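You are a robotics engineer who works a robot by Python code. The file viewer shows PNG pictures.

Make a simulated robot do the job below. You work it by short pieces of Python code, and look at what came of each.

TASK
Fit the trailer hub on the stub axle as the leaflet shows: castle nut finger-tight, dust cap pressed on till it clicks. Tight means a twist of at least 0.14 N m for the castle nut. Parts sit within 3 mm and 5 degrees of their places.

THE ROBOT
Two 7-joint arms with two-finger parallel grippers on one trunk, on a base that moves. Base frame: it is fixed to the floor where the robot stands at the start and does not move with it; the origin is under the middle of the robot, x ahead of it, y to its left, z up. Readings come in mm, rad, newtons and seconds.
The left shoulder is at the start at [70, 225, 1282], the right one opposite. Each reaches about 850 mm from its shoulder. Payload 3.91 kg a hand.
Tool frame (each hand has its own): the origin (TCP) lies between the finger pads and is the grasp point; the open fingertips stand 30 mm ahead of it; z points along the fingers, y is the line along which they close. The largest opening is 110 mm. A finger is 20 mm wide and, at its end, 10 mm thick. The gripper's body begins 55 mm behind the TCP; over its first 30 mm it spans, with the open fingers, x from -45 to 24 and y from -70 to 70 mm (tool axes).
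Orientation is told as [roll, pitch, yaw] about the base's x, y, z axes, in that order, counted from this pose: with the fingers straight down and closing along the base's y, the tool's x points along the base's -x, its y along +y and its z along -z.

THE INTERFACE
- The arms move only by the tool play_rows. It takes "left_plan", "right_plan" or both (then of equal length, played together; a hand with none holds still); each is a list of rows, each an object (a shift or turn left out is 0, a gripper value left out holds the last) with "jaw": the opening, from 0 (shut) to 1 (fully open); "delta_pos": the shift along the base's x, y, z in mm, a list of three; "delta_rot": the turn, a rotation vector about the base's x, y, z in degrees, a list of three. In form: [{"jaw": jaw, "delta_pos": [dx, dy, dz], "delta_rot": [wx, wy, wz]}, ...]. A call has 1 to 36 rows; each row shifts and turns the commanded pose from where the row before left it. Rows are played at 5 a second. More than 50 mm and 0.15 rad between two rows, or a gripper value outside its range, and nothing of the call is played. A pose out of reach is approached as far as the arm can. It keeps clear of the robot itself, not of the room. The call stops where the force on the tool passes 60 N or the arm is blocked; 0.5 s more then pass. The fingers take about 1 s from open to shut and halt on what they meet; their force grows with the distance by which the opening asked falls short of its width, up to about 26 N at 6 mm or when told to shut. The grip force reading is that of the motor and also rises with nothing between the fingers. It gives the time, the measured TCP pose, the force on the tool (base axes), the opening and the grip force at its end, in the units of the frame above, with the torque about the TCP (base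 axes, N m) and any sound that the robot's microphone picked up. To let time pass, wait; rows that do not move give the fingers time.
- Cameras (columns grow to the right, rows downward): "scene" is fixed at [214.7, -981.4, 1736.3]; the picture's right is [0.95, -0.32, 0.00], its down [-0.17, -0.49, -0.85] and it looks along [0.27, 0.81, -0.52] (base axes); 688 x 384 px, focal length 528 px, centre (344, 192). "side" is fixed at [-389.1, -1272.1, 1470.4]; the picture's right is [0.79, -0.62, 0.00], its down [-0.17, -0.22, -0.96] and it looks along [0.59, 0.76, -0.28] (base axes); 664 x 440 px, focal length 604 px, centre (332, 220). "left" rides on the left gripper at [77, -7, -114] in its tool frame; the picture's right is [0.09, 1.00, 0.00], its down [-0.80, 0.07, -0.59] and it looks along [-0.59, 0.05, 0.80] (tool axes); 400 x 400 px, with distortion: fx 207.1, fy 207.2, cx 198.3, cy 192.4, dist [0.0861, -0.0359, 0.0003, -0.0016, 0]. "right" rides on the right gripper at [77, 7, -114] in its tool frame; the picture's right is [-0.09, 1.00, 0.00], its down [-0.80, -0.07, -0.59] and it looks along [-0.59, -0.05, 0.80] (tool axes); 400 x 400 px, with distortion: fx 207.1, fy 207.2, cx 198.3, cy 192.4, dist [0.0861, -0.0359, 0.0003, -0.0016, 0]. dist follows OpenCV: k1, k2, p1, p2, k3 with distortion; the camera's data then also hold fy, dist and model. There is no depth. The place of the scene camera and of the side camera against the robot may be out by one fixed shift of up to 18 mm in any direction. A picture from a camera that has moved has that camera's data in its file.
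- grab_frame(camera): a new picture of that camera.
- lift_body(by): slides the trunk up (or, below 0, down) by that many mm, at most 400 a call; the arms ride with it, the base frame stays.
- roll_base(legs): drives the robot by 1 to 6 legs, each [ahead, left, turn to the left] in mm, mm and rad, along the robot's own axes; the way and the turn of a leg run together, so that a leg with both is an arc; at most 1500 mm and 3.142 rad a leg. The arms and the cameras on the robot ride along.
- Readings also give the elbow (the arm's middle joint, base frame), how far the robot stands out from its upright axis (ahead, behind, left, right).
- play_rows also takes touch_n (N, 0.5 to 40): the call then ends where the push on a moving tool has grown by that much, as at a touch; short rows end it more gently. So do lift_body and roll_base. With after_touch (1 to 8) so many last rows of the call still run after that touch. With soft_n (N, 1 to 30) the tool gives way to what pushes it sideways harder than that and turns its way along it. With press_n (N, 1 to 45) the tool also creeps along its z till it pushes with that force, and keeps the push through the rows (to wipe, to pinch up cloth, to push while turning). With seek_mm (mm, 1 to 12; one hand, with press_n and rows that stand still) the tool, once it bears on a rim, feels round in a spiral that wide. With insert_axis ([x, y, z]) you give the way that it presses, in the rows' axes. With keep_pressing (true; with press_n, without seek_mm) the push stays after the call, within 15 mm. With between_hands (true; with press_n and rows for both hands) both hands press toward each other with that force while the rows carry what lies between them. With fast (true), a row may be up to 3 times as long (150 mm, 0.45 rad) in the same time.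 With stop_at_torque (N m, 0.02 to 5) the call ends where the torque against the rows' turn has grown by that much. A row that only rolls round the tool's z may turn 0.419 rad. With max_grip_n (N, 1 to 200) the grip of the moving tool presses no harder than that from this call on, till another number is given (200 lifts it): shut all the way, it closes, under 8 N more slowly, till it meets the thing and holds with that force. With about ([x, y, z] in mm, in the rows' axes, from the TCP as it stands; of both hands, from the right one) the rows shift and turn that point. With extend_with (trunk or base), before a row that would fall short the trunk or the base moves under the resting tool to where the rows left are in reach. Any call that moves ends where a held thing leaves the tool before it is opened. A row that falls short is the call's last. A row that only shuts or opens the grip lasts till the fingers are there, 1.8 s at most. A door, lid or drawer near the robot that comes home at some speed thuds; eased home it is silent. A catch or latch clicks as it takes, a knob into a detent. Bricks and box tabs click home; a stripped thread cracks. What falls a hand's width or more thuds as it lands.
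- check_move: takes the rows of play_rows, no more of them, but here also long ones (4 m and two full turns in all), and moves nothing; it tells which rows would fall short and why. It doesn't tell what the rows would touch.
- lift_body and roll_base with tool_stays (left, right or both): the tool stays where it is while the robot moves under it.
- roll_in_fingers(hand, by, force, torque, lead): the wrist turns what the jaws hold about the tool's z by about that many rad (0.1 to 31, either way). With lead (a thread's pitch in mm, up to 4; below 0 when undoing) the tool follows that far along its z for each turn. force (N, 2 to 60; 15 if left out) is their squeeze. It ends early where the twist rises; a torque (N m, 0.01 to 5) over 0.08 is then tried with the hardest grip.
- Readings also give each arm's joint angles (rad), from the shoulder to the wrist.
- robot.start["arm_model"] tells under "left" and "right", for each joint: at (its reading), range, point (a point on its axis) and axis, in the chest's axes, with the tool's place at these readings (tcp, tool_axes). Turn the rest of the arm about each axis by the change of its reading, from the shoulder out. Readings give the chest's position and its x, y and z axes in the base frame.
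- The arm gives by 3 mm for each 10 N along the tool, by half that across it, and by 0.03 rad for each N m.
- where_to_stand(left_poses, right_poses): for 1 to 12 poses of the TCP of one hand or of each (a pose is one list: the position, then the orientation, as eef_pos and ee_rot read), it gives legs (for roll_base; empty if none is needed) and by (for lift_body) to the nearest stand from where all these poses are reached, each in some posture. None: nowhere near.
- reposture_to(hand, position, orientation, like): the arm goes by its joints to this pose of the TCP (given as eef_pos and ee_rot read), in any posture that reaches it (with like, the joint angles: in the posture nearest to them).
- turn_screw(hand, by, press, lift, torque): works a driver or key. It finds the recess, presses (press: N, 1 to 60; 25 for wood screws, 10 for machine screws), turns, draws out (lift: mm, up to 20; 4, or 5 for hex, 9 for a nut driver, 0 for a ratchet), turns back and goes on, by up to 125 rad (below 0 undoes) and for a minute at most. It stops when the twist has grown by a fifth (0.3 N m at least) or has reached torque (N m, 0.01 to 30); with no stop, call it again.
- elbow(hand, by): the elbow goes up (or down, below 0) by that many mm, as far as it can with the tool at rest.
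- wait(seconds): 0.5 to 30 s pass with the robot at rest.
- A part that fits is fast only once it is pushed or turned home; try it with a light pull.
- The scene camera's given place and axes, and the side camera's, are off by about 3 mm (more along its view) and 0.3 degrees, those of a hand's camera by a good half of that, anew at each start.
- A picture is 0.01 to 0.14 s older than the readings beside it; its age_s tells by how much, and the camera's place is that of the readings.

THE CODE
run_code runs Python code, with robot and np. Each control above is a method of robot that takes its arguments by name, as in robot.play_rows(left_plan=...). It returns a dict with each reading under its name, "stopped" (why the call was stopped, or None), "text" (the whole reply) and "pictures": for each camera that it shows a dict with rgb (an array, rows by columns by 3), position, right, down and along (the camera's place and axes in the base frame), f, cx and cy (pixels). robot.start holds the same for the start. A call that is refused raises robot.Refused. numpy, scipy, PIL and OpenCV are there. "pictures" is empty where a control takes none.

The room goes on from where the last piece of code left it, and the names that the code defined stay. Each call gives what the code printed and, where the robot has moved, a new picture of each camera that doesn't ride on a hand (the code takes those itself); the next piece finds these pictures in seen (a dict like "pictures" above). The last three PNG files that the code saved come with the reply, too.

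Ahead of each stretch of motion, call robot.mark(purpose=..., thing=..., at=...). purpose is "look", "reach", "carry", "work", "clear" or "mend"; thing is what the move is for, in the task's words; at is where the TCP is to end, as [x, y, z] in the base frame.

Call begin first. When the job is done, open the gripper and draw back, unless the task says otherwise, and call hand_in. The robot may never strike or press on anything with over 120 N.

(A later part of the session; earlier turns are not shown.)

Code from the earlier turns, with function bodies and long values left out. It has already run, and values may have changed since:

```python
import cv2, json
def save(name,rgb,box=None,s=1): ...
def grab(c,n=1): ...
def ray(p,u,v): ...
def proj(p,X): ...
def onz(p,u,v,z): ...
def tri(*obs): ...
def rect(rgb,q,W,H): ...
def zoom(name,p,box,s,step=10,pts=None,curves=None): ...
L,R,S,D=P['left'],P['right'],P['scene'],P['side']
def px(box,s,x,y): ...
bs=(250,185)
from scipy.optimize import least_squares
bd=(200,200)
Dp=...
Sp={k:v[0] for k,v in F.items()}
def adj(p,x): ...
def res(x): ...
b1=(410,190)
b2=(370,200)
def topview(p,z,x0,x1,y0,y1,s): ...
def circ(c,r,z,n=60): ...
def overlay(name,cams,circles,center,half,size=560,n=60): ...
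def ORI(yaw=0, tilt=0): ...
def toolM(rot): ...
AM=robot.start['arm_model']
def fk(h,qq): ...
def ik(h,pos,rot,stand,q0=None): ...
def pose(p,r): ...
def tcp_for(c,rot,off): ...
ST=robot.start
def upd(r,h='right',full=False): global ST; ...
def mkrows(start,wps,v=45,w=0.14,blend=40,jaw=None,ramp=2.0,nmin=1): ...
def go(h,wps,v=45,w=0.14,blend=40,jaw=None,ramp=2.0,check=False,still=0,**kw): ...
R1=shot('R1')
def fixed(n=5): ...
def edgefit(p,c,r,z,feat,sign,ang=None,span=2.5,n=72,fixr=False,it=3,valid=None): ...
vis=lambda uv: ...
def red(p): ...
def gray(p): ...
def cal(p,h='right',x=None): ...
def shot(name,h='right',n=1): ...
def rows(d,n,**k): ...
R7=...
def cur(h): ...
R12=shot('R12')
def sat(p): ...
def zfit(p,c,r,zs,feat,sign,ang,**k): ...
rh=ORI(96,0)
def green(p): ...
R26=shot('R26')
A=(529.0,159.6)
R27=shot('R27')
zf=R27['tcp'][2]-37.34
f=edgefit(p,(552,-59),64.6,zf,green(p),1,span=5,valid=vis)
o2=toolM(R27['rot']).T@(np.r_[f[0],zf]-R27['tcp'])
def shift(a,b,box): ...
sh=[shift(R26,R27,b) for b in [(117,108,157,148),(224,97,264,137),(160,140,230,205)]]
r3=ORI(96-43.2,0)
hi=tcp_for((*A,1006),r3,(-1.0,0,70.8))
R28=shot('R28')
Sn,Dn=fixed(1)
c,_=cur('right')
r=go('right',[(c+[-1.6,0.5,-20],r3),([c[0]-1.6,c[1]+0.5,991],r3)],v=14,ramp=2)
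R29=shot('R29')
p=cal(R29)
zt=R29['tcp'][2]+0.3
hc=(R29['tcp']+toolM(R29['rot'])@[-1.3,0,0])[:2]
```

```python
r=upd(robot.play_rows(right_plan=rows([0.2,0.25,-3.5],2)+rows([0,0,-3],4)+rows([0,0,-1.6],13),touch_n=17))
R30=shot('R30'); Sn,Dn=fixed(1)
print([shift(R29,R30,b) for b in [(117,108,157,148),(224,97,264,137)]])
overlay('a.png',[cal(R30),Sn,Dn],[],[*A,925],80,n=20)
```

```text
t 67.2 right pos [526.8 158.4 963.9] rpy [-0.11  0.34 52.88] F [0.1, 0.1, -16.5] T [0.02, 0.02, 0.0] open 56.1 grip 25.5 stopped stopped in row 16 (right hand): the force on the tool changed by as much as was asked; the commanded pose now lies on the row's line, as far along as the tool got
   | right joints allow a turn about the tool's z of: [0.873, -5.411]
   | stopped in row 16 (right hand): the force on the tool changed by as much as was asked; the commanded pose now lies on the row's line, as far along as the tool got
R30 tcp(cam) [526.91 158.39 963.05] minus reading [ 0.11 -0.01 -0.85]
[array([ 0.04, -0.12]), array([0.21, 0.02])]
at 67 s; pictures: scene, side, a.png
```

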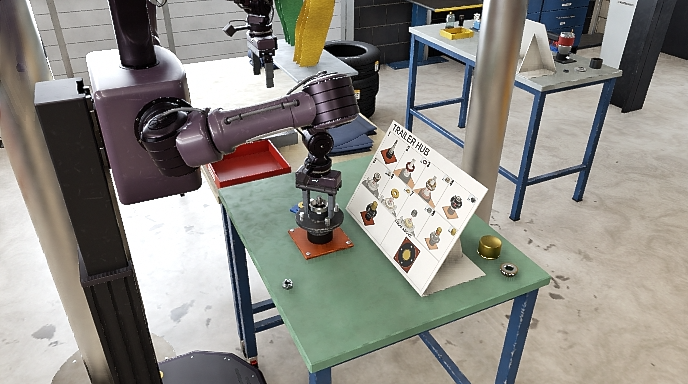

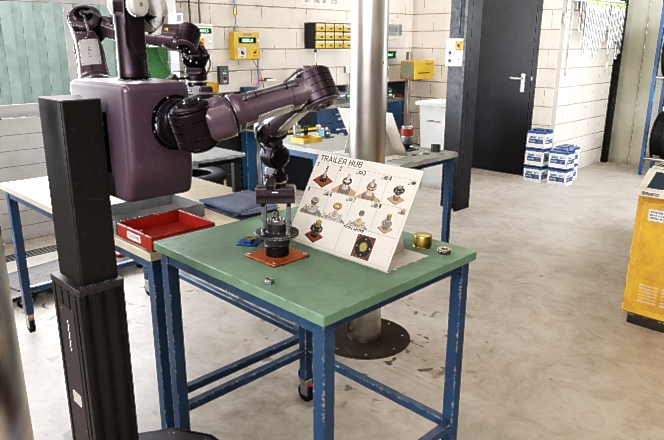

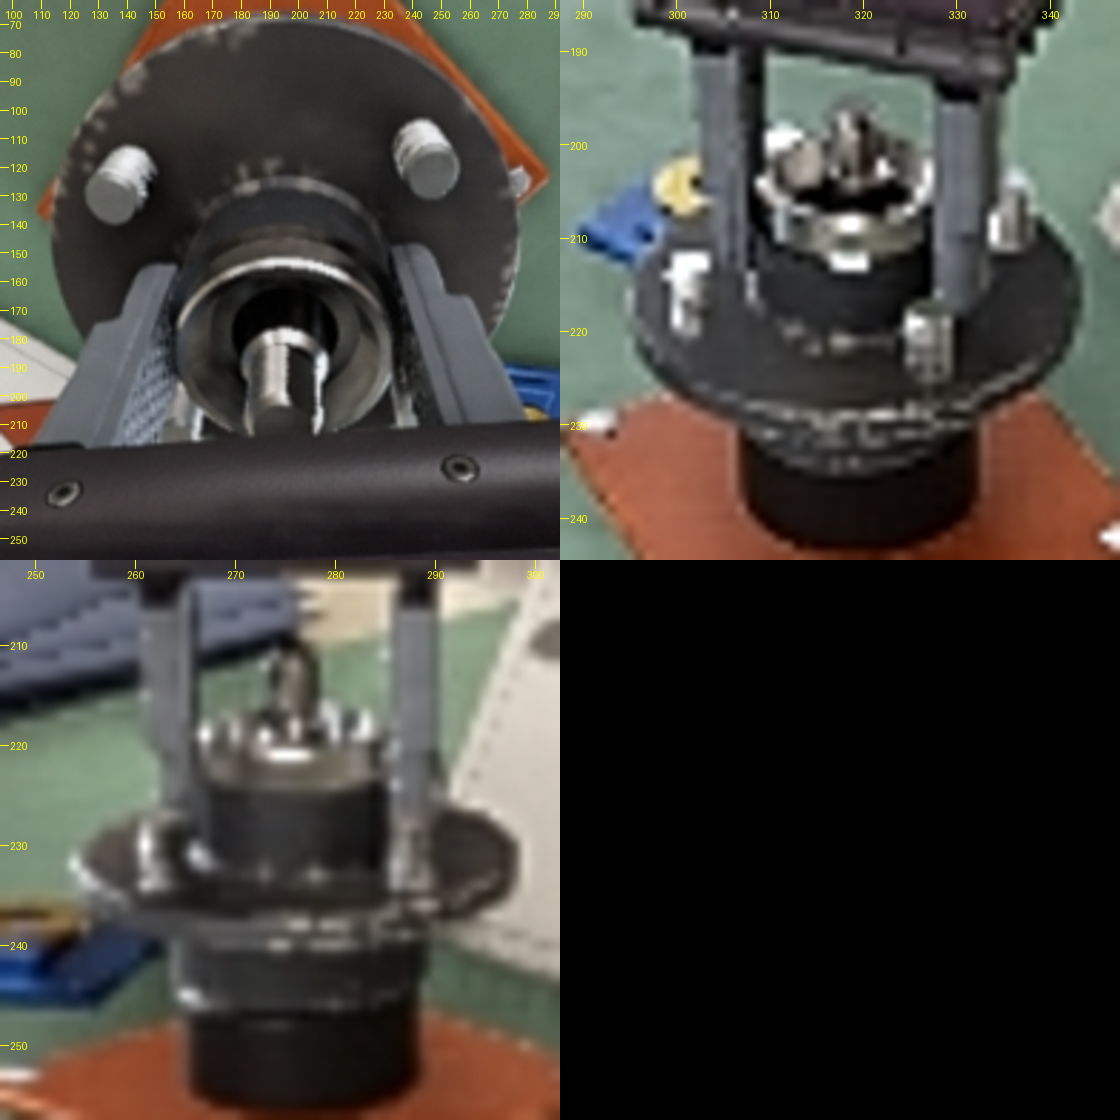

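```python
r=upd(robot.play_rows(right_plan=rows([0,0,-2],3)+rows([0,0,0],2)))
R31=shot('R31')
robot.mark(purpose='clear',thing='hub',at=[527,158.4,1060])
r=upd(robot.play_rows(right_plan=[{'jaw':78/110,'delta_pos':[0,0,0]}]))
R32=shot('R32'); Sn,Dn=fixed(1)
overlay('a.png',[cal(R31),cal(R32),Sn,Dn],[],[*A,925],80,n=20)
```

```text
t 68.3 right pos [526.8 158.4 963.8] rpy [ 0.    0.23 52.88] F [-0.7, -1.6, 1.3] T [0.02, 0.07, -0.01] open 56.1 grip 25.8 stopped None
   | left_mean force: [-0.49, -0.17, -0.25]
   | right_mean force: [0.46, -1.86, 1.09]
   | right joints allow a turn about the tool's z of: [0.873, -5.411]
R31 tcp(cam) [526.97 158.51 963.09] minus reading [ 0.17  0.11 -0.71]
t 70.8 right pos [526.4 157.5 963.9] rpy [-0.23  0.11 52.83] F [-0.1, -0.1, -0.4] T [-0.02, 0.02, 0.02] open 77.9 grip 0.1 stopped None
   | left_mean force: [0.01, -0.06, 0.12]
   | right_mean force: [0.33, 0.13, -2.47]
   | right joints allow a turn about the tool's z of: [0.873, -5.411]
R32 tcp(cam) [525.73 158.07 963.68] minus reading [-0.67  0.57 -0.22]
at 71 s; pictures: scene, side, a.png
```

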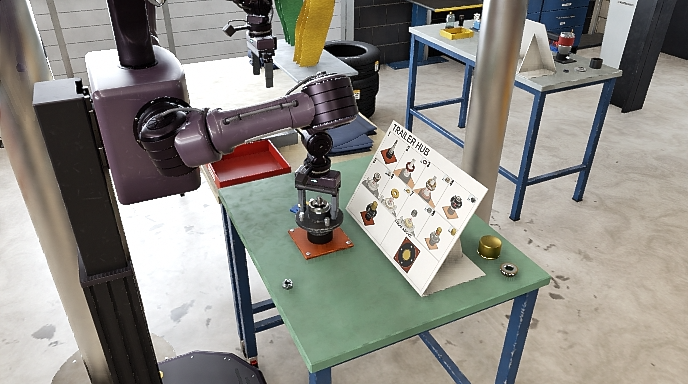

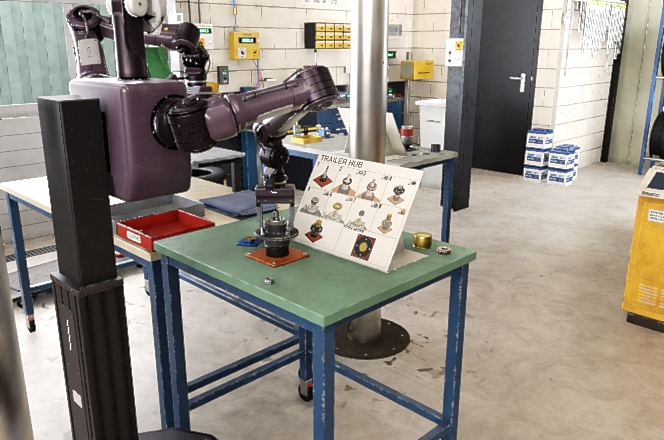

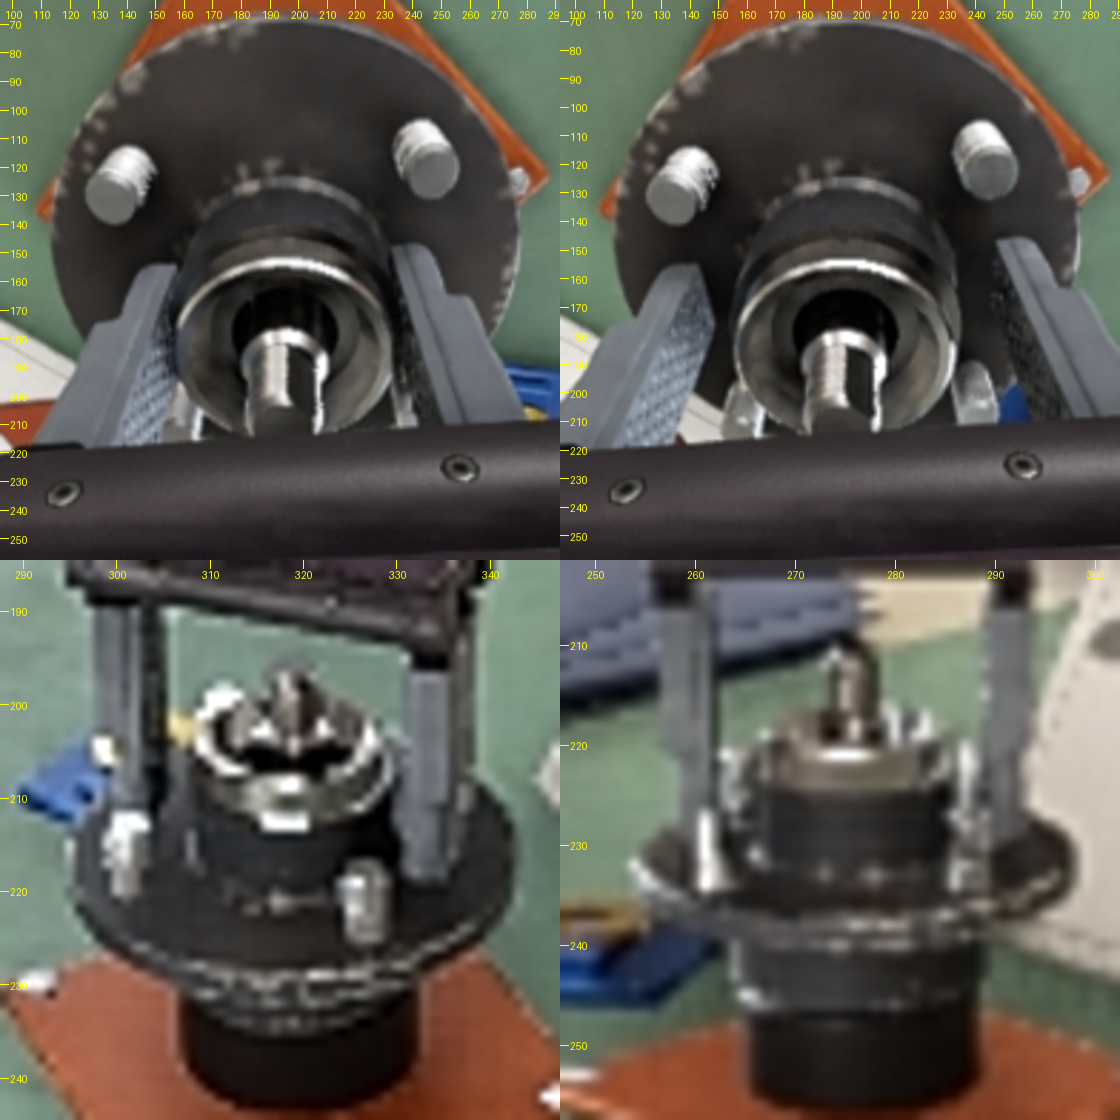

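```python
XT={'bolt_nr':(477.5,94,861),'bolt_nl':(463,210.5,861),'seal':(401,104,858),'tip':(528.5,159.3,990.3),'cor_nr':(468,81.3,855.5),'cor_nl':(450.5,220,855.5),'hubtop':(552,-60.5,921.5)}
Sp['bolt_fr']=px(bs,8,787,459);Sp['bolt_fl']=px(bs,8,645,278);Dp['bolt_fr']=px(bd,7,735,373);XT['bolt_fr']=(594,108.3,861);XT['bolt_fl']=(579.8,224.7,861)
def res(x):
    s=adj(S,np.r_[x[:3]+x[3:6],x[6:9]]); d=adj(D,np.r_[x[:3]+x[9:12],x[12:15]])
    r=[(proj(s,XT[k])[0]-Sp[k])/.4 for k in XT]+[(proj(d,XT[k])[0]-Dp[k])/.4 for k in XT if k in Dp]
    for i,(a,b_,z) in enumerate([((1128,697),(960,466),850),((607,680),(524,500),851),((95,853),(158,656),851)]):
        X=np.r_[x[15+2*i:17+2*i],z]; r+=[(proj(s,X)[0]-px(b1,8,*a))/.6,(proj(d,X)[0]-px(b2,9,*b_))/.6]
    return np.r_[np.concatenate(r),x[:3]/15,x[3:6]/5,x[9:12]/5,x[6:9]/.3,x[12:15]/.3]
o=least_squares(res,np.r_[np.zeros(15),1036,-180,885,-120,697,-140]);x=o.x;print(x,np.abs(o.fun).max())
cS=np.r_[x[:3]+x[3:6],x[6:9]];cD=np.r_[x[:3]+x[9:12],x[12:15]];S2=adj(S,cS);D2=adj(D,cD)
for k,s,d in [('captop',(646,412),(478,309)),('obear',(793,624),(669,439))]: print(k,tri((S2,*px(b1,8,*s)),(D2,*px(b2,9,*d))))
ql=[(240+615/4-.5,110+40/4-.5),(240+992/4-.5,110+318/4-.5),(240+728/4-.5,110+745/4-.5),(240+422/4-.5,110+396/4-.5)]
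qd=[px((190,140),4,*u) for u in [(517,56),(935,124),(792,530),(387,393)]]
LF=np.array([tri((S2,*a),(D2,*b_))[0] for a,b_ in zip(ql,qd)]);print(LF)
def armpts(h):
    C=np.array(ST['chest axes']).T; t,Mm,pts=fk(h,ST[h+'_joint angles']); return (C@np.r_[pts,[t]].T).T+ST['chest position']
ap=armpts('right');print(ap)
Sn,Dn=fixed(1)
def ball(p,c,r):
    t=np.linspace(0,6.283,40); return proj(p,c+r*(np.outer(np.cos(t),p['right'])+np.outer(np.sin(t),p['down'])))
zoom('a.png',Sn,(150,70,400,260),4,step=20,pts=proj(Sn,ap),curves=[ball(Sn,ap[i],50) for i in (3,4,5)])
zoom('b.png',Dn,(150,40,400,270),4,step=20,pts=proj(Dn,ap),curves=[ball(Dn,ap[i],50) for i in (3,4,5)])
q=cal(R12); print('column plate',[onz(q,*px((0,0),2.5,*u),5).round() for u in [(698,125),(830,3),(965,140),(725,70),(925,240)]])
```

```text
[  -5.18    1.38  -14.38    1.46    0.4     0.86   -0.05   -0.16   -0.1
   -2.04   -0.24   -2.46   -0.09   -0.07   -0.36 1033.77 -177.94  882.84
 -118.32  693.84 -140.98] 2.8518604954400217
captop (array([938.18, -42.3 , 888.93]), [0.6, 0.6])
obear (array([ 944.13, -125.59,  862.75]), [0.5, 0.5])
[[ 800.88  310.68 1107.35]
 [ 842.23 -122.76 1113.75]
 [ 695.69 -139.72  850.45]
 [ 642.64  276.82  854.12]]
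[[ 184.43   34.13 1284.69]
 [ 193.01  -35.34 1284.74]
 [ 276.49  -58.92 1308.71]
 [ 478.35  -96.77 1356.76]
 [ 511.83  157.04 1229.82]
 [ 521.67  157.06 1155.45]
 [ 522.08  156.94 1100.45]
 [ 522.94  156.71  965.45]]
column plate [array([-171.,  423.,    5.]), array([-412.,  554.,    5.]), array([-292.,  860.,    5.]), array([-263.,  431.,    5.]), array([-124.,  872.,    5.])]
at 71 s; pictures: a.png, b.png
```

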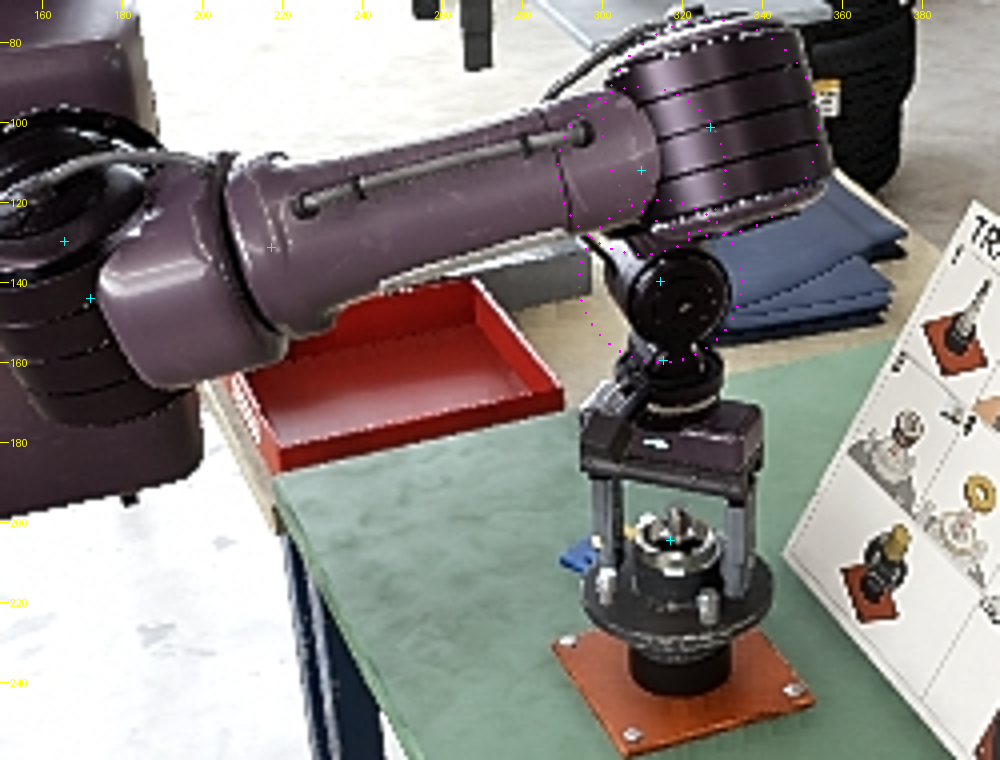

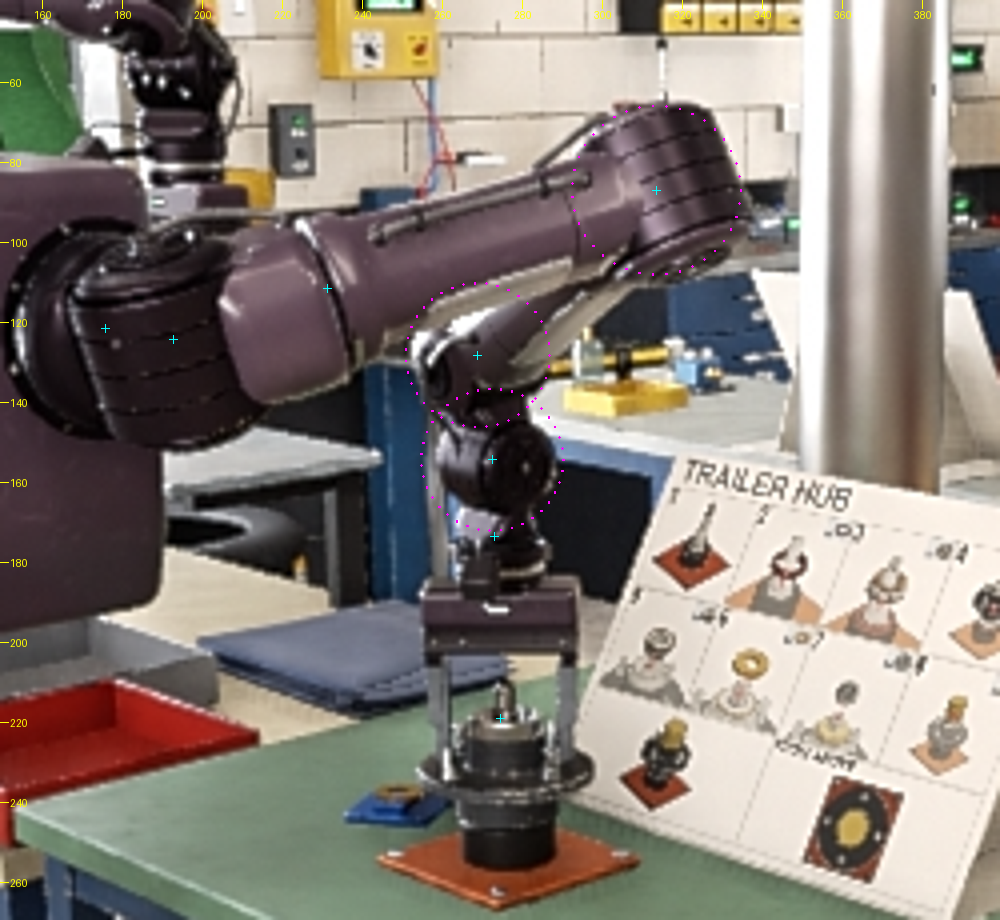

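```python
print('strut foot',onz(S2,*px(b1,8,421,533),852),onz(D2,*px(b2,9,308,462),852),'base rear edge',onz(S2,*px(b1,8,420,497),852))
g0=onz(S2,*px(b1,8,421,533),852); ey=np.array([-np.sin(.124),np.cos(.124),0])
for p_,u in [(S2,px(b1,8,400,378)),(D2,px(b2,9,289,328))]:
    o_,d_=ray(p_,*u); print('strut up',o_+d_*((g0-o_)@ey)/(d_@ey))
o_,d_=ray(S2,*px(b1,8,400,378)); g1=o_+d_*((g0-o_)@ey)/(d_@ey); g1=g0+(g1-g0)*(1070-852)/(g1[2]-852)
uu,vv=np.meshgrid(np.linspace(0,1,30),np.linspace(0,1,22)); uu=uu.ravel()[:,None];vv=vv.ravel()[:,None]
OB=np.r_[(LF[0]*(1-uu)+LF[1]*uu)*(1-vv)+(LF[3]*(1-uu)+LF[2]*uu)*vv, g0+np.linspace(0,1,25)[:,None]*(g1-g0)]
def segd(a,b,X):
    t=np.clip((X-a)@(b-a)/((b-a)@(b-a)),0,1); return np.linalg.norm(X-a-t[:,None]*(b-a),axis=1).min()
def armclear(pts): return min(segd(pts[1],pts[3],OB)-68,segd(pts[3],pts[4],OB)-45,segd(pts[4],pts[5],OB)-42,segd(pts[5],pts[6],OB)-42)
def handclear(pos,rot):
    X=(OB-pos)@toolM(rot); out=[]
    for lo,hi_ in [((-45,-70,-112),(24,70,-55)),((24,-28,-150),(100,28,-98)),((-10,-58,-55),(10,58,30))]:
        out.append(np.linalg.norm(np.maximum(0,np.maximum(np.array(lo)-X,X-np.array(hi_))),axis=1).min())
    return min(out)
CP=np.array([938,-42,892.]);OBR=np.array([944,-126,886.])
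print([(y,round(handclear(CP,ORI(y))),round(handclear(OBR,ORI(y)))) for y in range(20,300,20)])
def margin(h,qq): rg=np.array(AM[h]['range']); return np.minimum(qq-rg[:,0],rg[:,1]-qq)[:6].min()
for stand in [(bx,by,hd,cz) for cz in (1180,1110) for bx,by,hd in [(850,-510,45),(950,-500,45),(950,-500,65),(1050,-490,65),(1050,-490,85),(1150,-470,97)]]:
    ql_,el,pl=ik('left',CP,ORI(stand[2]),stand); qr,er,pr=ik('right',OBR,ORI(stand[2]+60),stand)
    print(stand,'L',round(el),round(margin('left',ql_),2),round(armclear(pl)),'q7',round(ql_[6],2),'R',round(er),round(margin('right',qr),2),round(armclear(pr)))
for stand in [(96,181,7,1180),(96,181,7,1110),(96,120,0,1180),(96,120,0,1110),(96,60,0,1180)]:
    print(stand,[(round(e),round(margin('left',qq),2)) for qq,e,_ in [ik('left',(528,159,z),ORI(-20),stand) for z in (990,1040)]],[(round(e),round(margin('right',qq),2)) for qq,e,_ in [ik('right',pp,ORI(60),stand) for pp in [(526,313,892),(399,0,882),(528,159,1000)]]])
```

```text
strut foot [863.44 -36.03 852.  ] [854.31 -44.94 852.  ] base rear edge [872.82 -18.82 852.  ]
strut up [845.21 -38.3  921.14]
strut up [850.32 -37.66 898.43]
[(20, 12, 37), (40, 40, 61), (60, 26, 62), (80, 19, 52), (100, 19, 61), (120, 16, 73), (140, 33, 79), (160, 48, 80), (180, 53, 60), (200, 46, 52), (220, 29, 63), (240, 17, 62), (260, 19, 64), (280, 19, 69)]
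(850, -510, 45, 1180) L 0 0.3 44 q7 2.64 R 8 0.0 67
(950, -500, 45, 1180) L 0 0.16 44 q7 2.44 R 61 0.0 129
(950, -500, 65, 1180) L 0 0.14 43 q7 2.81 R 0 0.06 59
(1050, -490, 65, 1180) L 0 0.26 47 q7 2.59 R 44 0.0 113
(1050, -490, 85, 1180) L 0 0.0 41 q7 2.88 R 0 0.15 62
(1150, -470, 97, 1180) L 0 0.0 46 q7 2.83 R 0 0.07 64
(850, -510, 45, 1110) L 0 0.3 29 q7 2.65 R 6 0.0 60
(950, -500, 45, 1110) L 0 0.11 31 q7 2.47 R 59 0.0 125
(950, -500, 65, 1110) L 0 0.16 30 q7 2.82 R 0 0.09 60
(1050, -490, 65, 1110) L 0 0.21 34 q7 2.61 R 42 0.0 111
(1050, -490, 85, 1110) L 0 0.01 31 q7 2.89 R 0 0.17 64
(1150, -470, 97, 1110) L 0 0.01 37 q7 2.84 R 0 0.09 66
(96, 181, 7, 1180) [(131, np.float64(0.0)), (128, np.float64(0.0))] [(0, np.float64(0.31)), (0, np.float64(0.0)), (0, np.float64(0.33))]
(96, 181, 7, 1110) [(129, np.float64(0.0)), (132, np.float64(0.0))] [(0, np.float64(0.32)), (18, np.float64(0.0)), (0, np.float64(0.3))]
(96, 120, 0, 1180) [(49, np.float64(0.0)), (48, np.float64(0.0))] [(9, np.float64(0.0)), (0, np.float64(0.14)), (0, np.float64(0.36))]
(96, 120, 0, 1110) [(50, np.float64(0.0)), (55, np.float64(0.0))] [(9, np.float64(0.0)), (0, np.float64(0.07)), (0, np.float64(0.35))]
(96, 60, 0, 1180) [(8, np.float64(0.0)), (10, np.float64(0.0))] [(52, np.float64(0.0)), (0, np.float64(0.24)), (0, np.float64(0.26))]
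at 71 s; pictures: none, as the robot has not moved
```

```python
qn=[1.7,0.4,-2.0,1.7,-1.15,0.1,-1.5]
for stand in [(bx,by,hd,1283) for bx,by,hd in [(650,-530,45),(700,-525,45),(700,-525,60),(750,-520,50),(750,-520,65),(800,-515,55),(850,-510,60),(850,-510,75),(950,-500,80)]]:
    out=[]
    for h,pp,rr_,q0 in [('left',CP,ORI(170),qn),('left',CP+[0,0,290],ORI(170),qn),('right',OBR,ORI(130),None)]:
        qq,e,pts=ik(h,pp,rr_,stand,q0); out.append((h[0],round(e),float(round(margin(h,qq),2)),round(armclear(pts)),float(round(qq[3],2)),float(round(qq[6],2))))
    print(stand,out)
stand=(96,181,7,1283)
for z in (990,1040): print(ik('left',(528,159,z),ORI(130),stand,qn)[:2])
stand=(800,-515,55,1283)
qa=np.array(ST['left_joint angles']); qb,e,_=ik('left',CP+[0,-20,320],ORI(170),stand,qn); print(qb)
for t in np.linspace(0,1,11):
    tt,Mm,pts=fk('left',qa+(qb-qa)*t); print(round(t,1),tt.round(),Mm[:,2],pts[3].round())
```

```text
(650, -530, 45, 1283) [('l', 0, 0.34, 37, 1.27, -1.61), ('l', 0, 0.24, 187, 1.43, -1.52), ('r', 0, 0.22, 52, 1.02, 1.34)]
(700, -525, 45, 1283) [('l', 0, 0.34, 39, 1.49, -1.58), ('l', 0, 0.23, 187, 1.64, -1.5), ('r', 0, 0.17, 55, 1.09, 1.45)]
(700, -525, 60, 1283) [('l', 0, 0.34, 36, 1.16, -1.7), ('l', 0, 0.31, 187, 1.34, -1.57), ('r', 0, 0.36, 58, 1.44, 1.66)]
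(750, -520, 50, 1283) [('l', 0, 0.35, 40, 1.59, -1.6), ('l', 0, 0.24, 187, 1.74, -1.51), ('r', 0, 0.21, 57, 1.24, 1.63)]
(750, -520, 65, 1283) [('l', 0, 0.35, 38, 1.29, -1.7), ('l', 0, 0.33, 187, 1.46, -1.59), ('r', 0, 0.36, 59, 1.55, 1.83)]
(800, -515, 55, 1283) [('l', 0, 0.35, 41, 1.67, -1.63), ('l', 0, 0.24, 187, 1.82, -1.54), ('r', 0, 0.22, 59, 1.34, 1.8)]
(850, -510, 60, 1283) [('l', 0, 0.35, 41, 1.74, -1.68), ('l', 0, 0.23, 187, 1.89, -1.59), ('r', 0, 0.22, 59, 1.39, 1.94)]
(850, -510, 75, 1283) [('l', 0, 0.37, 40, 1.48, -1.77), ('l', 0, 0.34, 187, 1.64, -1.66), ('r', 0, 0.35, 60, 1.66, 2.13)]
(950, -500, 80, 1283) [('l', 0, 0.37, 42, 1.68, -1.88), ('l', 0, 0.3, 187, 1.84, -1.78), ('r', 0, 0.31, 60, 1.57, 2.32)]
(array([ 1.88, -0.07, -2.02,  1.54, -1.11,  0.32, -0.94]), np.float64(0.004021506079922886))
(array([ 2.02, -0.06, -2.01,  1.59, -1.09,  0.45, -0.91]), np.float64(0.003831419091218971))
[ 2.56  0.48 -2.23  1.85 -1.24  0.79 -1.51]
0.0 [392. 267. -52.] [ 0.01  0.   -1.  ] [130. 416. 223.]
0.1 [387. 326. -37.] [ 0.11 -0.17 -0.98] [ 72. 460. 187.]
0.2 [383. 354. -46.] [ 0.19 -0.37 -0.91] [ 40. 494. 132.]
0.3 [389. 346. -65.] [ 0.22 -0.55 -0.8 ] [ 39. 515.  71.]
0.4 [404. 306. -80.] [ 0.18 -0.7  -0.69] [ 68. 524.  21.]
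0.5 [419. 245. -85.] [ 0.07 -0.78 -0.62] [119. 520.  -6.]
0.6 [424. 179. -82.] [-0.07 -0.78 -0.62] [176. 504.  -3.]
0.7 [419. 125. -82.] [-0.18 -0.69 -0.7 ] [226. 477.  31.]
0.8 [415.  96. -88.] [-0.21 -0.52 -0.83] [256. 441.  88.]
0.9 [424. 103. -90.] [-0.14 -0.28 -0.95] [256. 398. 157.]
1.0 [446. 147. -71.] [ 0. -0. -1.] [225. 350. 223.]
at 71 s; pictures: none, as the robot has not moved
```

```python
def floorview(p,z=0):
    x0,x1,y0,y1,s=-600,1600,-1400,600,0.25
    xs=np.arange(x1,x0,-1/s); ys=np.arange(y1,y0,-1/s); Xg,Yg=np.meshgrid(xs,ys,indexing='ij')
    X=np.stack([Xg.ravel(),Yg.ravel(),np.full(Xg.size,z)],-1); d=X-p['position']; ok=(d@p['along'])/np.linalg.norm(d,axis=1)>.6
    uv=proj(p,X); uv[~ok]=-10; uv=uv.reshape(*Xg.shape,2).astype(np.float32)
    im=cv2.remap(np.asarray(p['rgb']),uv[...,0],uv[...,1],cv2.INTER_LINEAR)
    for b in [(96,181),(60,-350),(300,-590),(720,-535)]: cv2.circle(im,(int((y1-b[1])*s),int((x1-b[0])*s)),int(265*s),(255,0,255),1)
    return im
save('a.png',np.vstack([np.hstack([floorview(R),floorview(R1)]),np.hstack([floorview(R7),floorview(S2)])]))
```

```text
at 71 s; pictures: a.png
```

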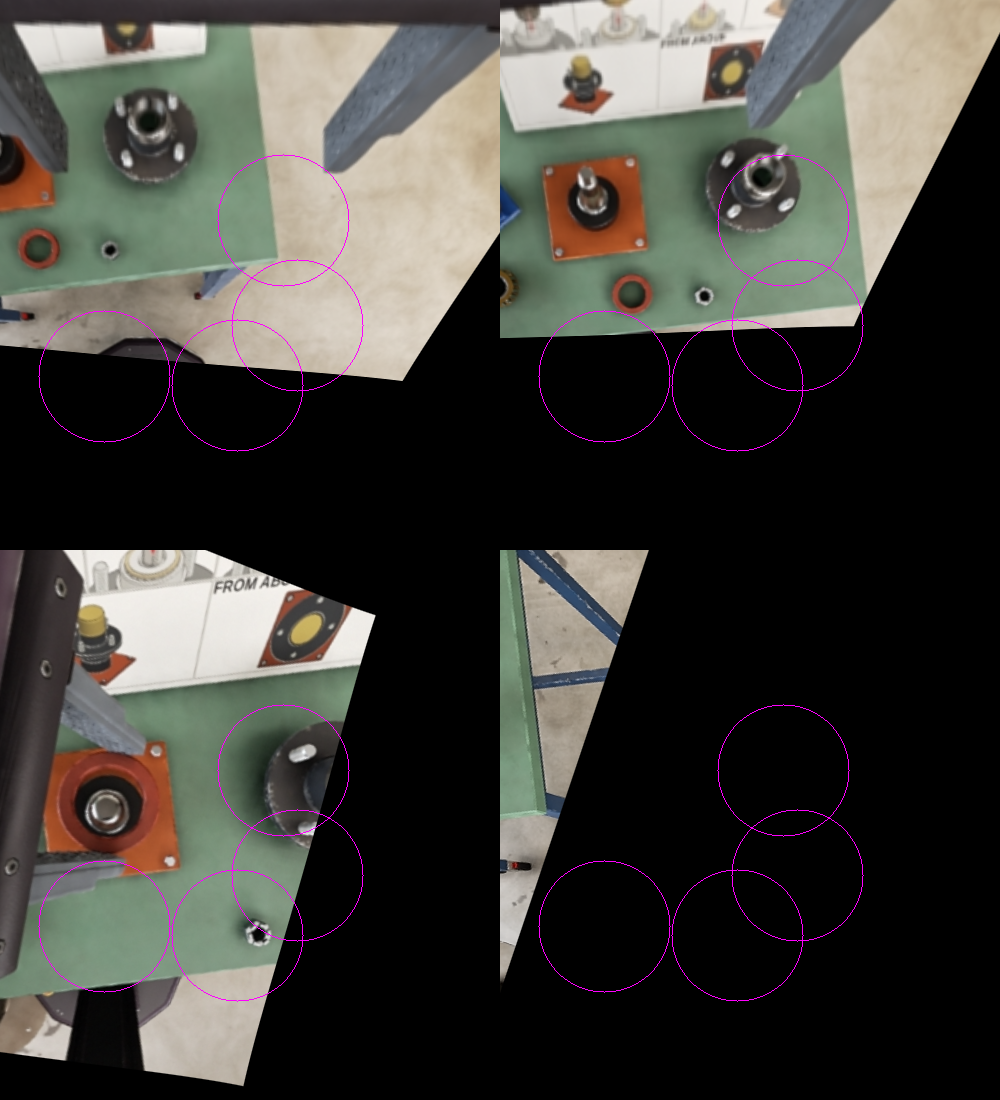

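```python
def basepose():
    C=np.array(ST['chest axes']); hd=np.arctan2(C[0,1],C[0,0]); return np.array(ST['chest position'][:2])-4*np.array([np.cos(hd),np.sin(hd)]),hd
def legs_to(wps):
    p,hd=basepose(); out=[]
    for x,y,h in wps:
        th=np.radians(h)-hd; d=np.array([[np.cos(hd),np.sin(hd)],[-np.sin(hd),np.cos(hd)]])@(np.array([x,y])-p)
        if abs(th)>1e-4: d=np.linalg.solve(np.array([[np.sin(th),np.cos(th)-1],[1-np.cos(th),np.sin(th)]])/th,d)
        out.append([round(float(d[0]),1),round(float(d[1]),1),round(float(th),4)]); p=np.array([x,y],float); hd=np.radians(h)
    return out
c,_=cur('right')
robot.mark(purpose='clear',thing='hub',at=[506,121,1110])
r=go('right',[([c[0],c[1],1065],r3),([506,121,1110],ORI(79))],blend=25,v=35)
R33=shot('R33')
lg=legs_to([(60,-350,7),(300,-585,25),(720,-535,58)]); print(lg)
robot.mark(purpose='reach',thing='outer bearing',at=[1025,-254,1110])
if not r['stopped']: r=upd(robot.roll_base(legs=lg),full=True)
R34=shot('R34');L34=shot('L34','left')
save('a.png',R33['rgb'],(80,0,320,240),4);save('b.png',R34['rgb'],(0,0,400,240),3);save('c.png',L34['rgb'],(0,0,400,240),3)
```

```text
t 73.7 right pos [ 507.9  122.3 1103.7] rpy [ 0.23 -0.46 78.95] F [0.0, 0.7, 0.8] T [0.02, -0.02, 0.01] open 77.9 grip 0.1 stopped None
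   | right joints allow a turn about the tool's z of: [1.222, -4.887]
R33 tcp(cam) [ 507.45  121.91 1102.89] minus reading [-0.45 -0.39 -0.81]
[[-101.4, -522.4, -0.0003], [166.6, -293.3, 0.3142], [352.5, -244.2, 0.576]]
time: 81.3
left_eef_pos: [707.8, -47.5, 1230.6]
left_ee_rot: [-0.003, 0.0, 1.008]
left_force: [-0.4, -0.2, -1.0]
left_torque: [0.01, -0.01, 0.0]
left_opening: 109.9
left_grip_force: 0.0
left_joint angles: [-0.209, 2.41, 0.578, 2.049, -1.314, 0.819, 2.506]
left_elbow: [443.2, -192.8, 1507.6]
right_eef_pos: [1026.6, -247.7, 1105.5]
right_ee_rot: [0.001, -0.008, 2.265]
right_force: [-0.5, 0.6, 0.0]
right_torque: [0.02, -0.03, -0.01]
right_opening: 77.9
right_grip_force: 0.0
right_joint angles: [2.199, 0.571, -1.981, 2.091, -1.26, 0.424, 1.796]
right_elbow: [1190.0, -484.6, 1431.4]
trunk travel left (down, up): [-781.0, 159.0]
robot x, y, heading: [723.4, -528.5, 1.013]
stands out: [460.0, 265.0, 499.0, 443.0]
chest position: [724.0, -526.5, 1284.5]
chest axes: [[0.532, 0.8467, -0.0021], [-0.8467, 0.532, -0.0014], [-0.0001, 0.0025, 1.0]]
R34 tcp(cam) [1025.25 -246.72 1103.91] minus reading [-1.35  0.98 -1.59]
L34 tcp(cam) [ 707.75  -47.82 1230.78] minus reading [-0.05 -0.32  0.18]
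at 81 s; pictures: scene, side, a.png, b.png, c.png
```

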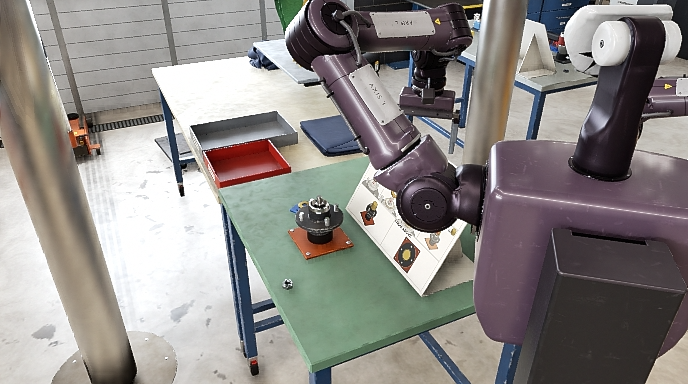

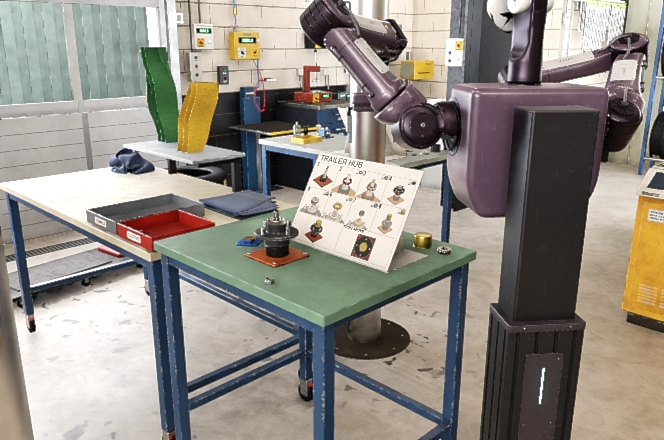

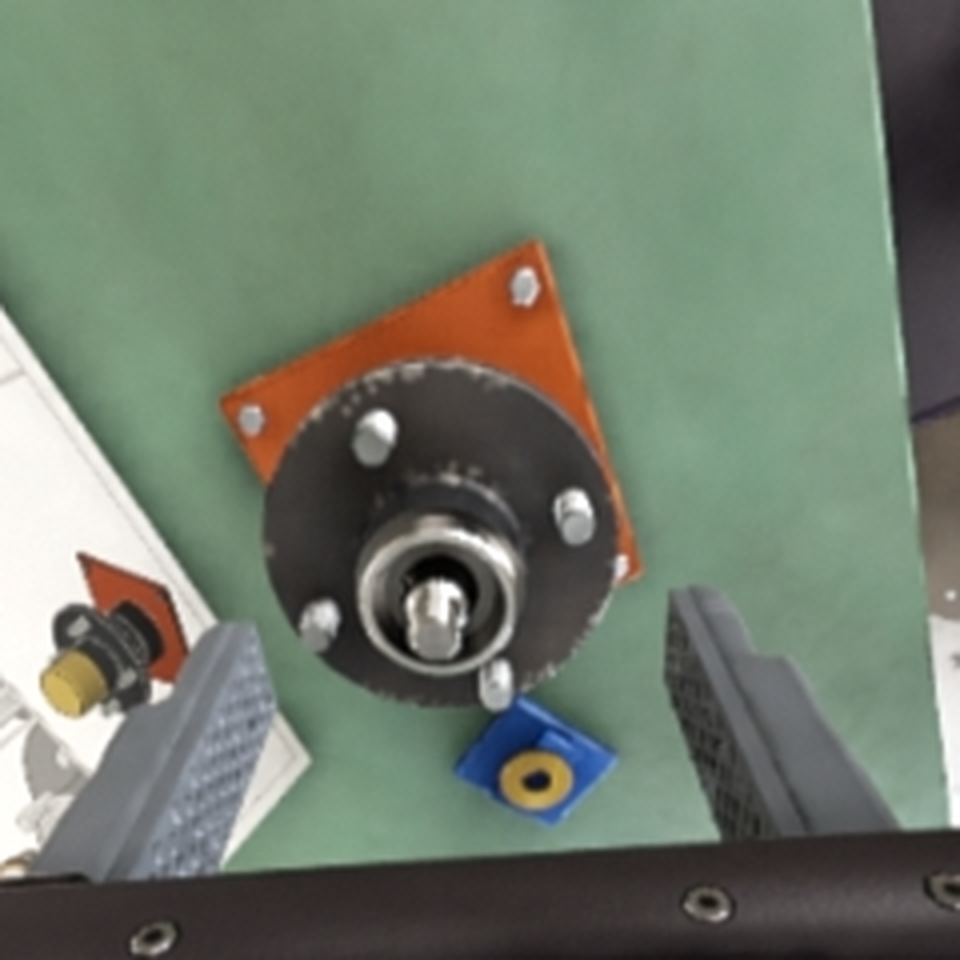

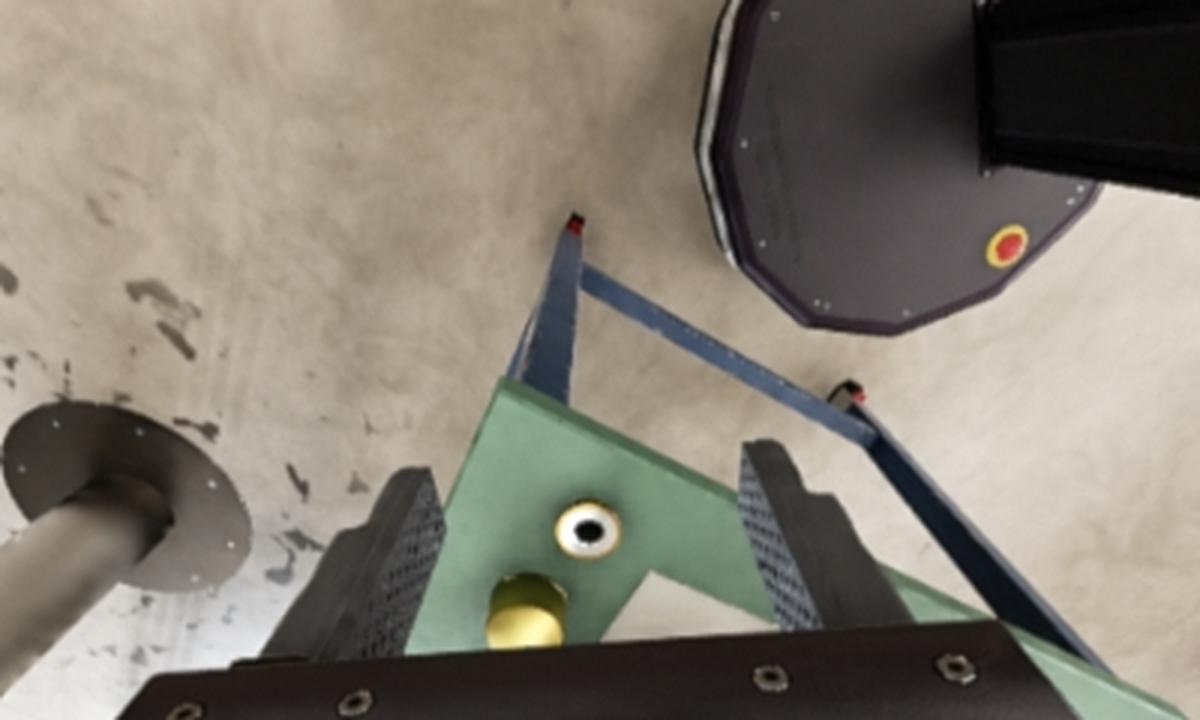

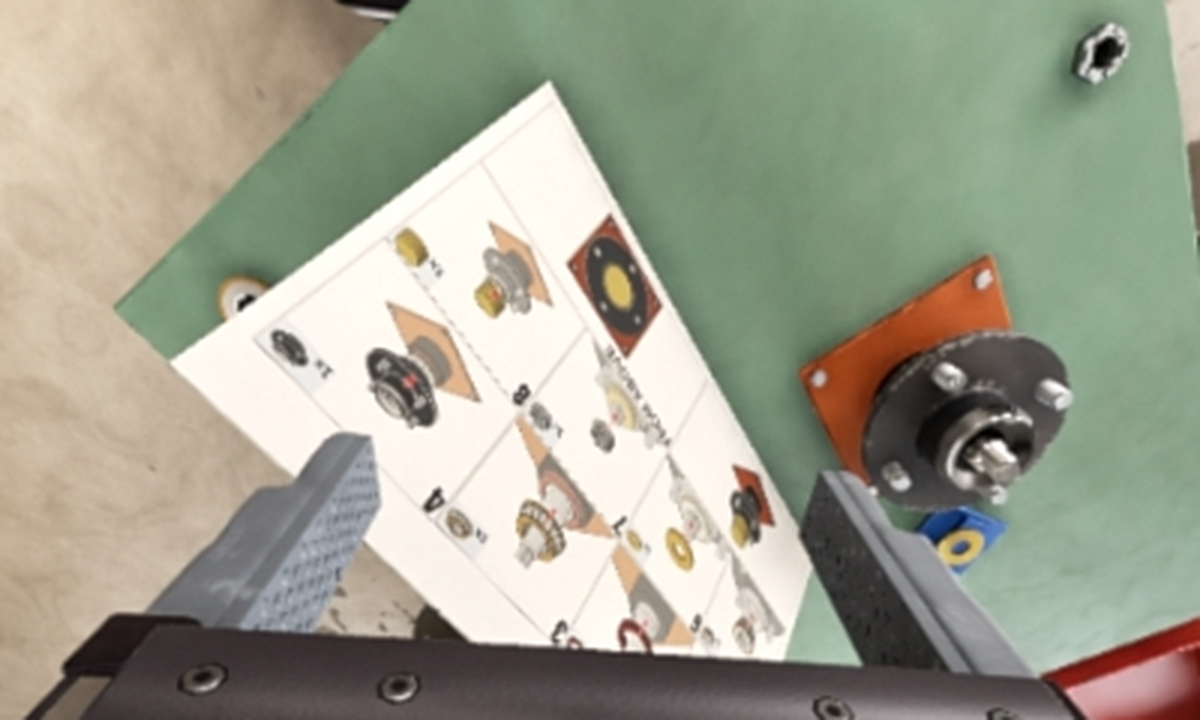

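```python
p=cal(R34); Sn,Dn=fixed(1)
print('ob',onz(p,*px((0,0),3,589,531),865),tri((p,*px((0,0),3,589,531)),(S2,*px(b1,8,793,624)),(D2,*px(b2,9,669,439))))
print('cap',tri((p,*px((0,0),3,525,627)),(S2,*px(b1,8,646,412)),(D2,*px(b2,9,478,309))))
print('stand corner',onz(p,*px((0,0),3,652,571),852),'table corner',onz(p,*px((0,0),3,498,385),850))
print('leaf corner',tri((L34,*px((0,0),3,171,361)),(S2,*ql[1]),(D2,*qd[1])))
print('L: bolts',onz(L34,*px((0,0),3,982,279),861),onz(L34,*px((0,0),3,818,379),861))
O=(944,-125)
overlay('a.png',[p,S2,D2],[(O,22.5,865),(O,10,865),(O,19,850)],[*O,858],40,n=24)
uvq=proj(L34,LF); 
gu,gv=np.meshgrid(np.linspace(0,1,1200),np.linspace(0,1,860)); gu=gu[...,None];gv=gv[...,None]
uv=proj(L34,((LF[0]*(1-gu)+LF[1]*gu)*(1-gv)+(LF[3]*(1-gu)+LF[2]*gu)*gv).reshape(-1,3)).reshape(860,1200,2).astype(np.float32)
save('b.png',cv2.remap(L34['rgb'],uv[...,0],uv[...,1],cv2.INTER_CUBIC))
```

```text
ob [ 946.04 -126.93  865.  ] (array([ 944.82, -125.12,  862.21]), [0.4, 0.4, 0.7])
cap (array([942.26, -40.28, 885.01]), [4.6, 1.6, 3.2])
stand corner [ 884.7 -117.9  852. ] table corner [1042.44 -172.3   850.  ]
leaf corner (array([ 843.71, -120.42, 1112.46]), [1.1, 1.4, 1.3])
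L: bolts [479.46  93.05 861.  ] [596.65 108.73 861.  ]
at 81 s; pictures: a.png, b.png
```

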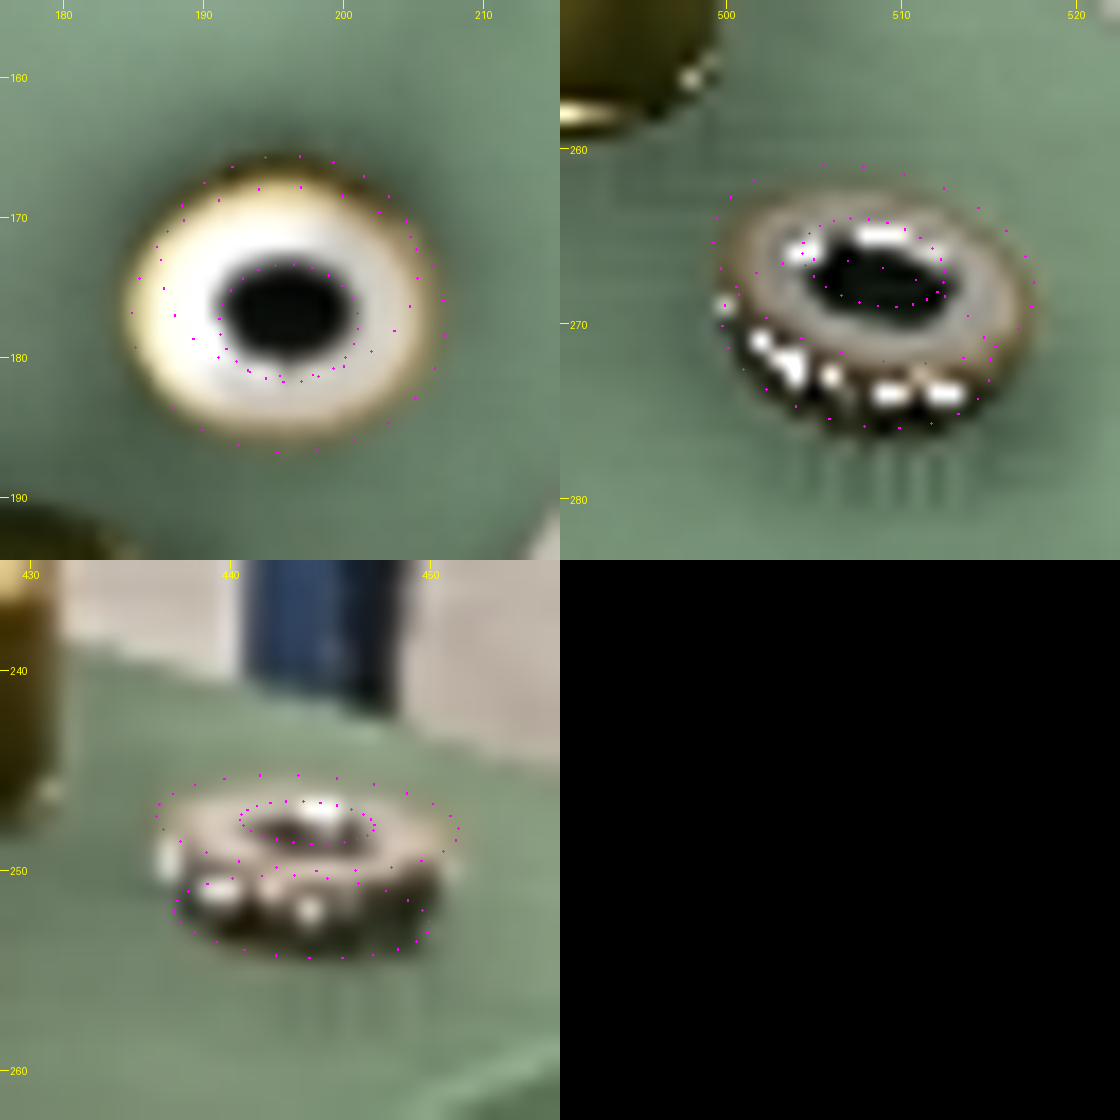

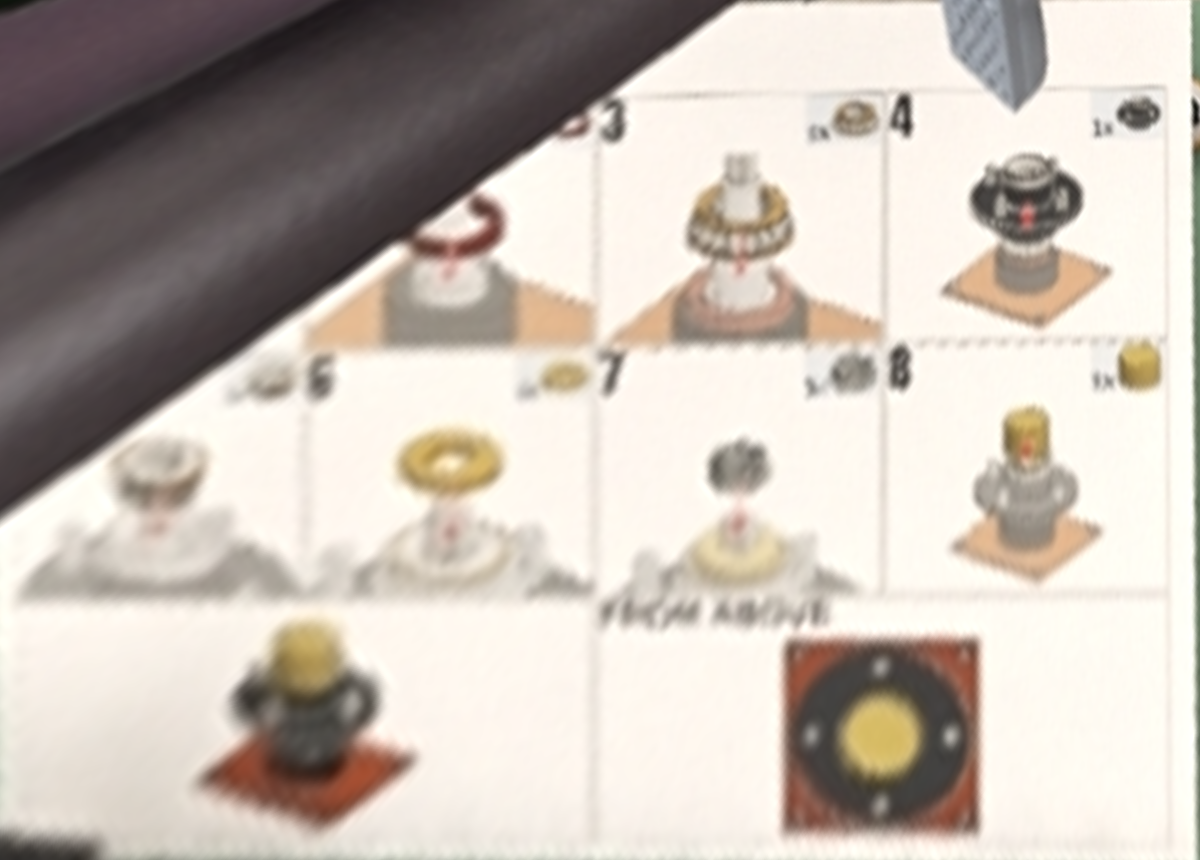

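```python
O=(945,-125.5); ro=ORI(130,0)
robot.mark(purpose='reach',thing='outer bearing',at=[*O,888])
r=go('right',[([*O,990],ro),([*O,906],ro)],blend=45,v=38,jaw=64)
R35=shot('R35'); p=cal(R35); Sn,Dn=fixed(1)
f=edgefit(p,O,22,863,green(p),1,span=4); print(f,toolM(R35['rot']).T@(np.r_[f[0],863]-R35['tcp']))
overlay('a.png',[p,Dn],[(f[0],f[1],863),(f[0],10,864),(f[0],10,850)],[*O,865],50,n=24)
```

```text
t 83.9 right pos [ 947.5 -123.8  904. ] rpy [  0.23   0.23 129.77] F [0.2, -0.7, -0.3] T [0.01, 0.02, 0.0] open 63.9 grip 0.1 stopped None
   | right joints allow a turn about the tool's z of: [1.396, -5.061]
R35 tcp(cam) [ 947.06 -123.38  904.97] minus reading [-0.44  0.42  0.97]
(array([ 944.05, -122.61]), 21.89, 0.15, 72) [-2.69  1.65 41.96]
at 84 s; pictures: scene, side, a.png
```

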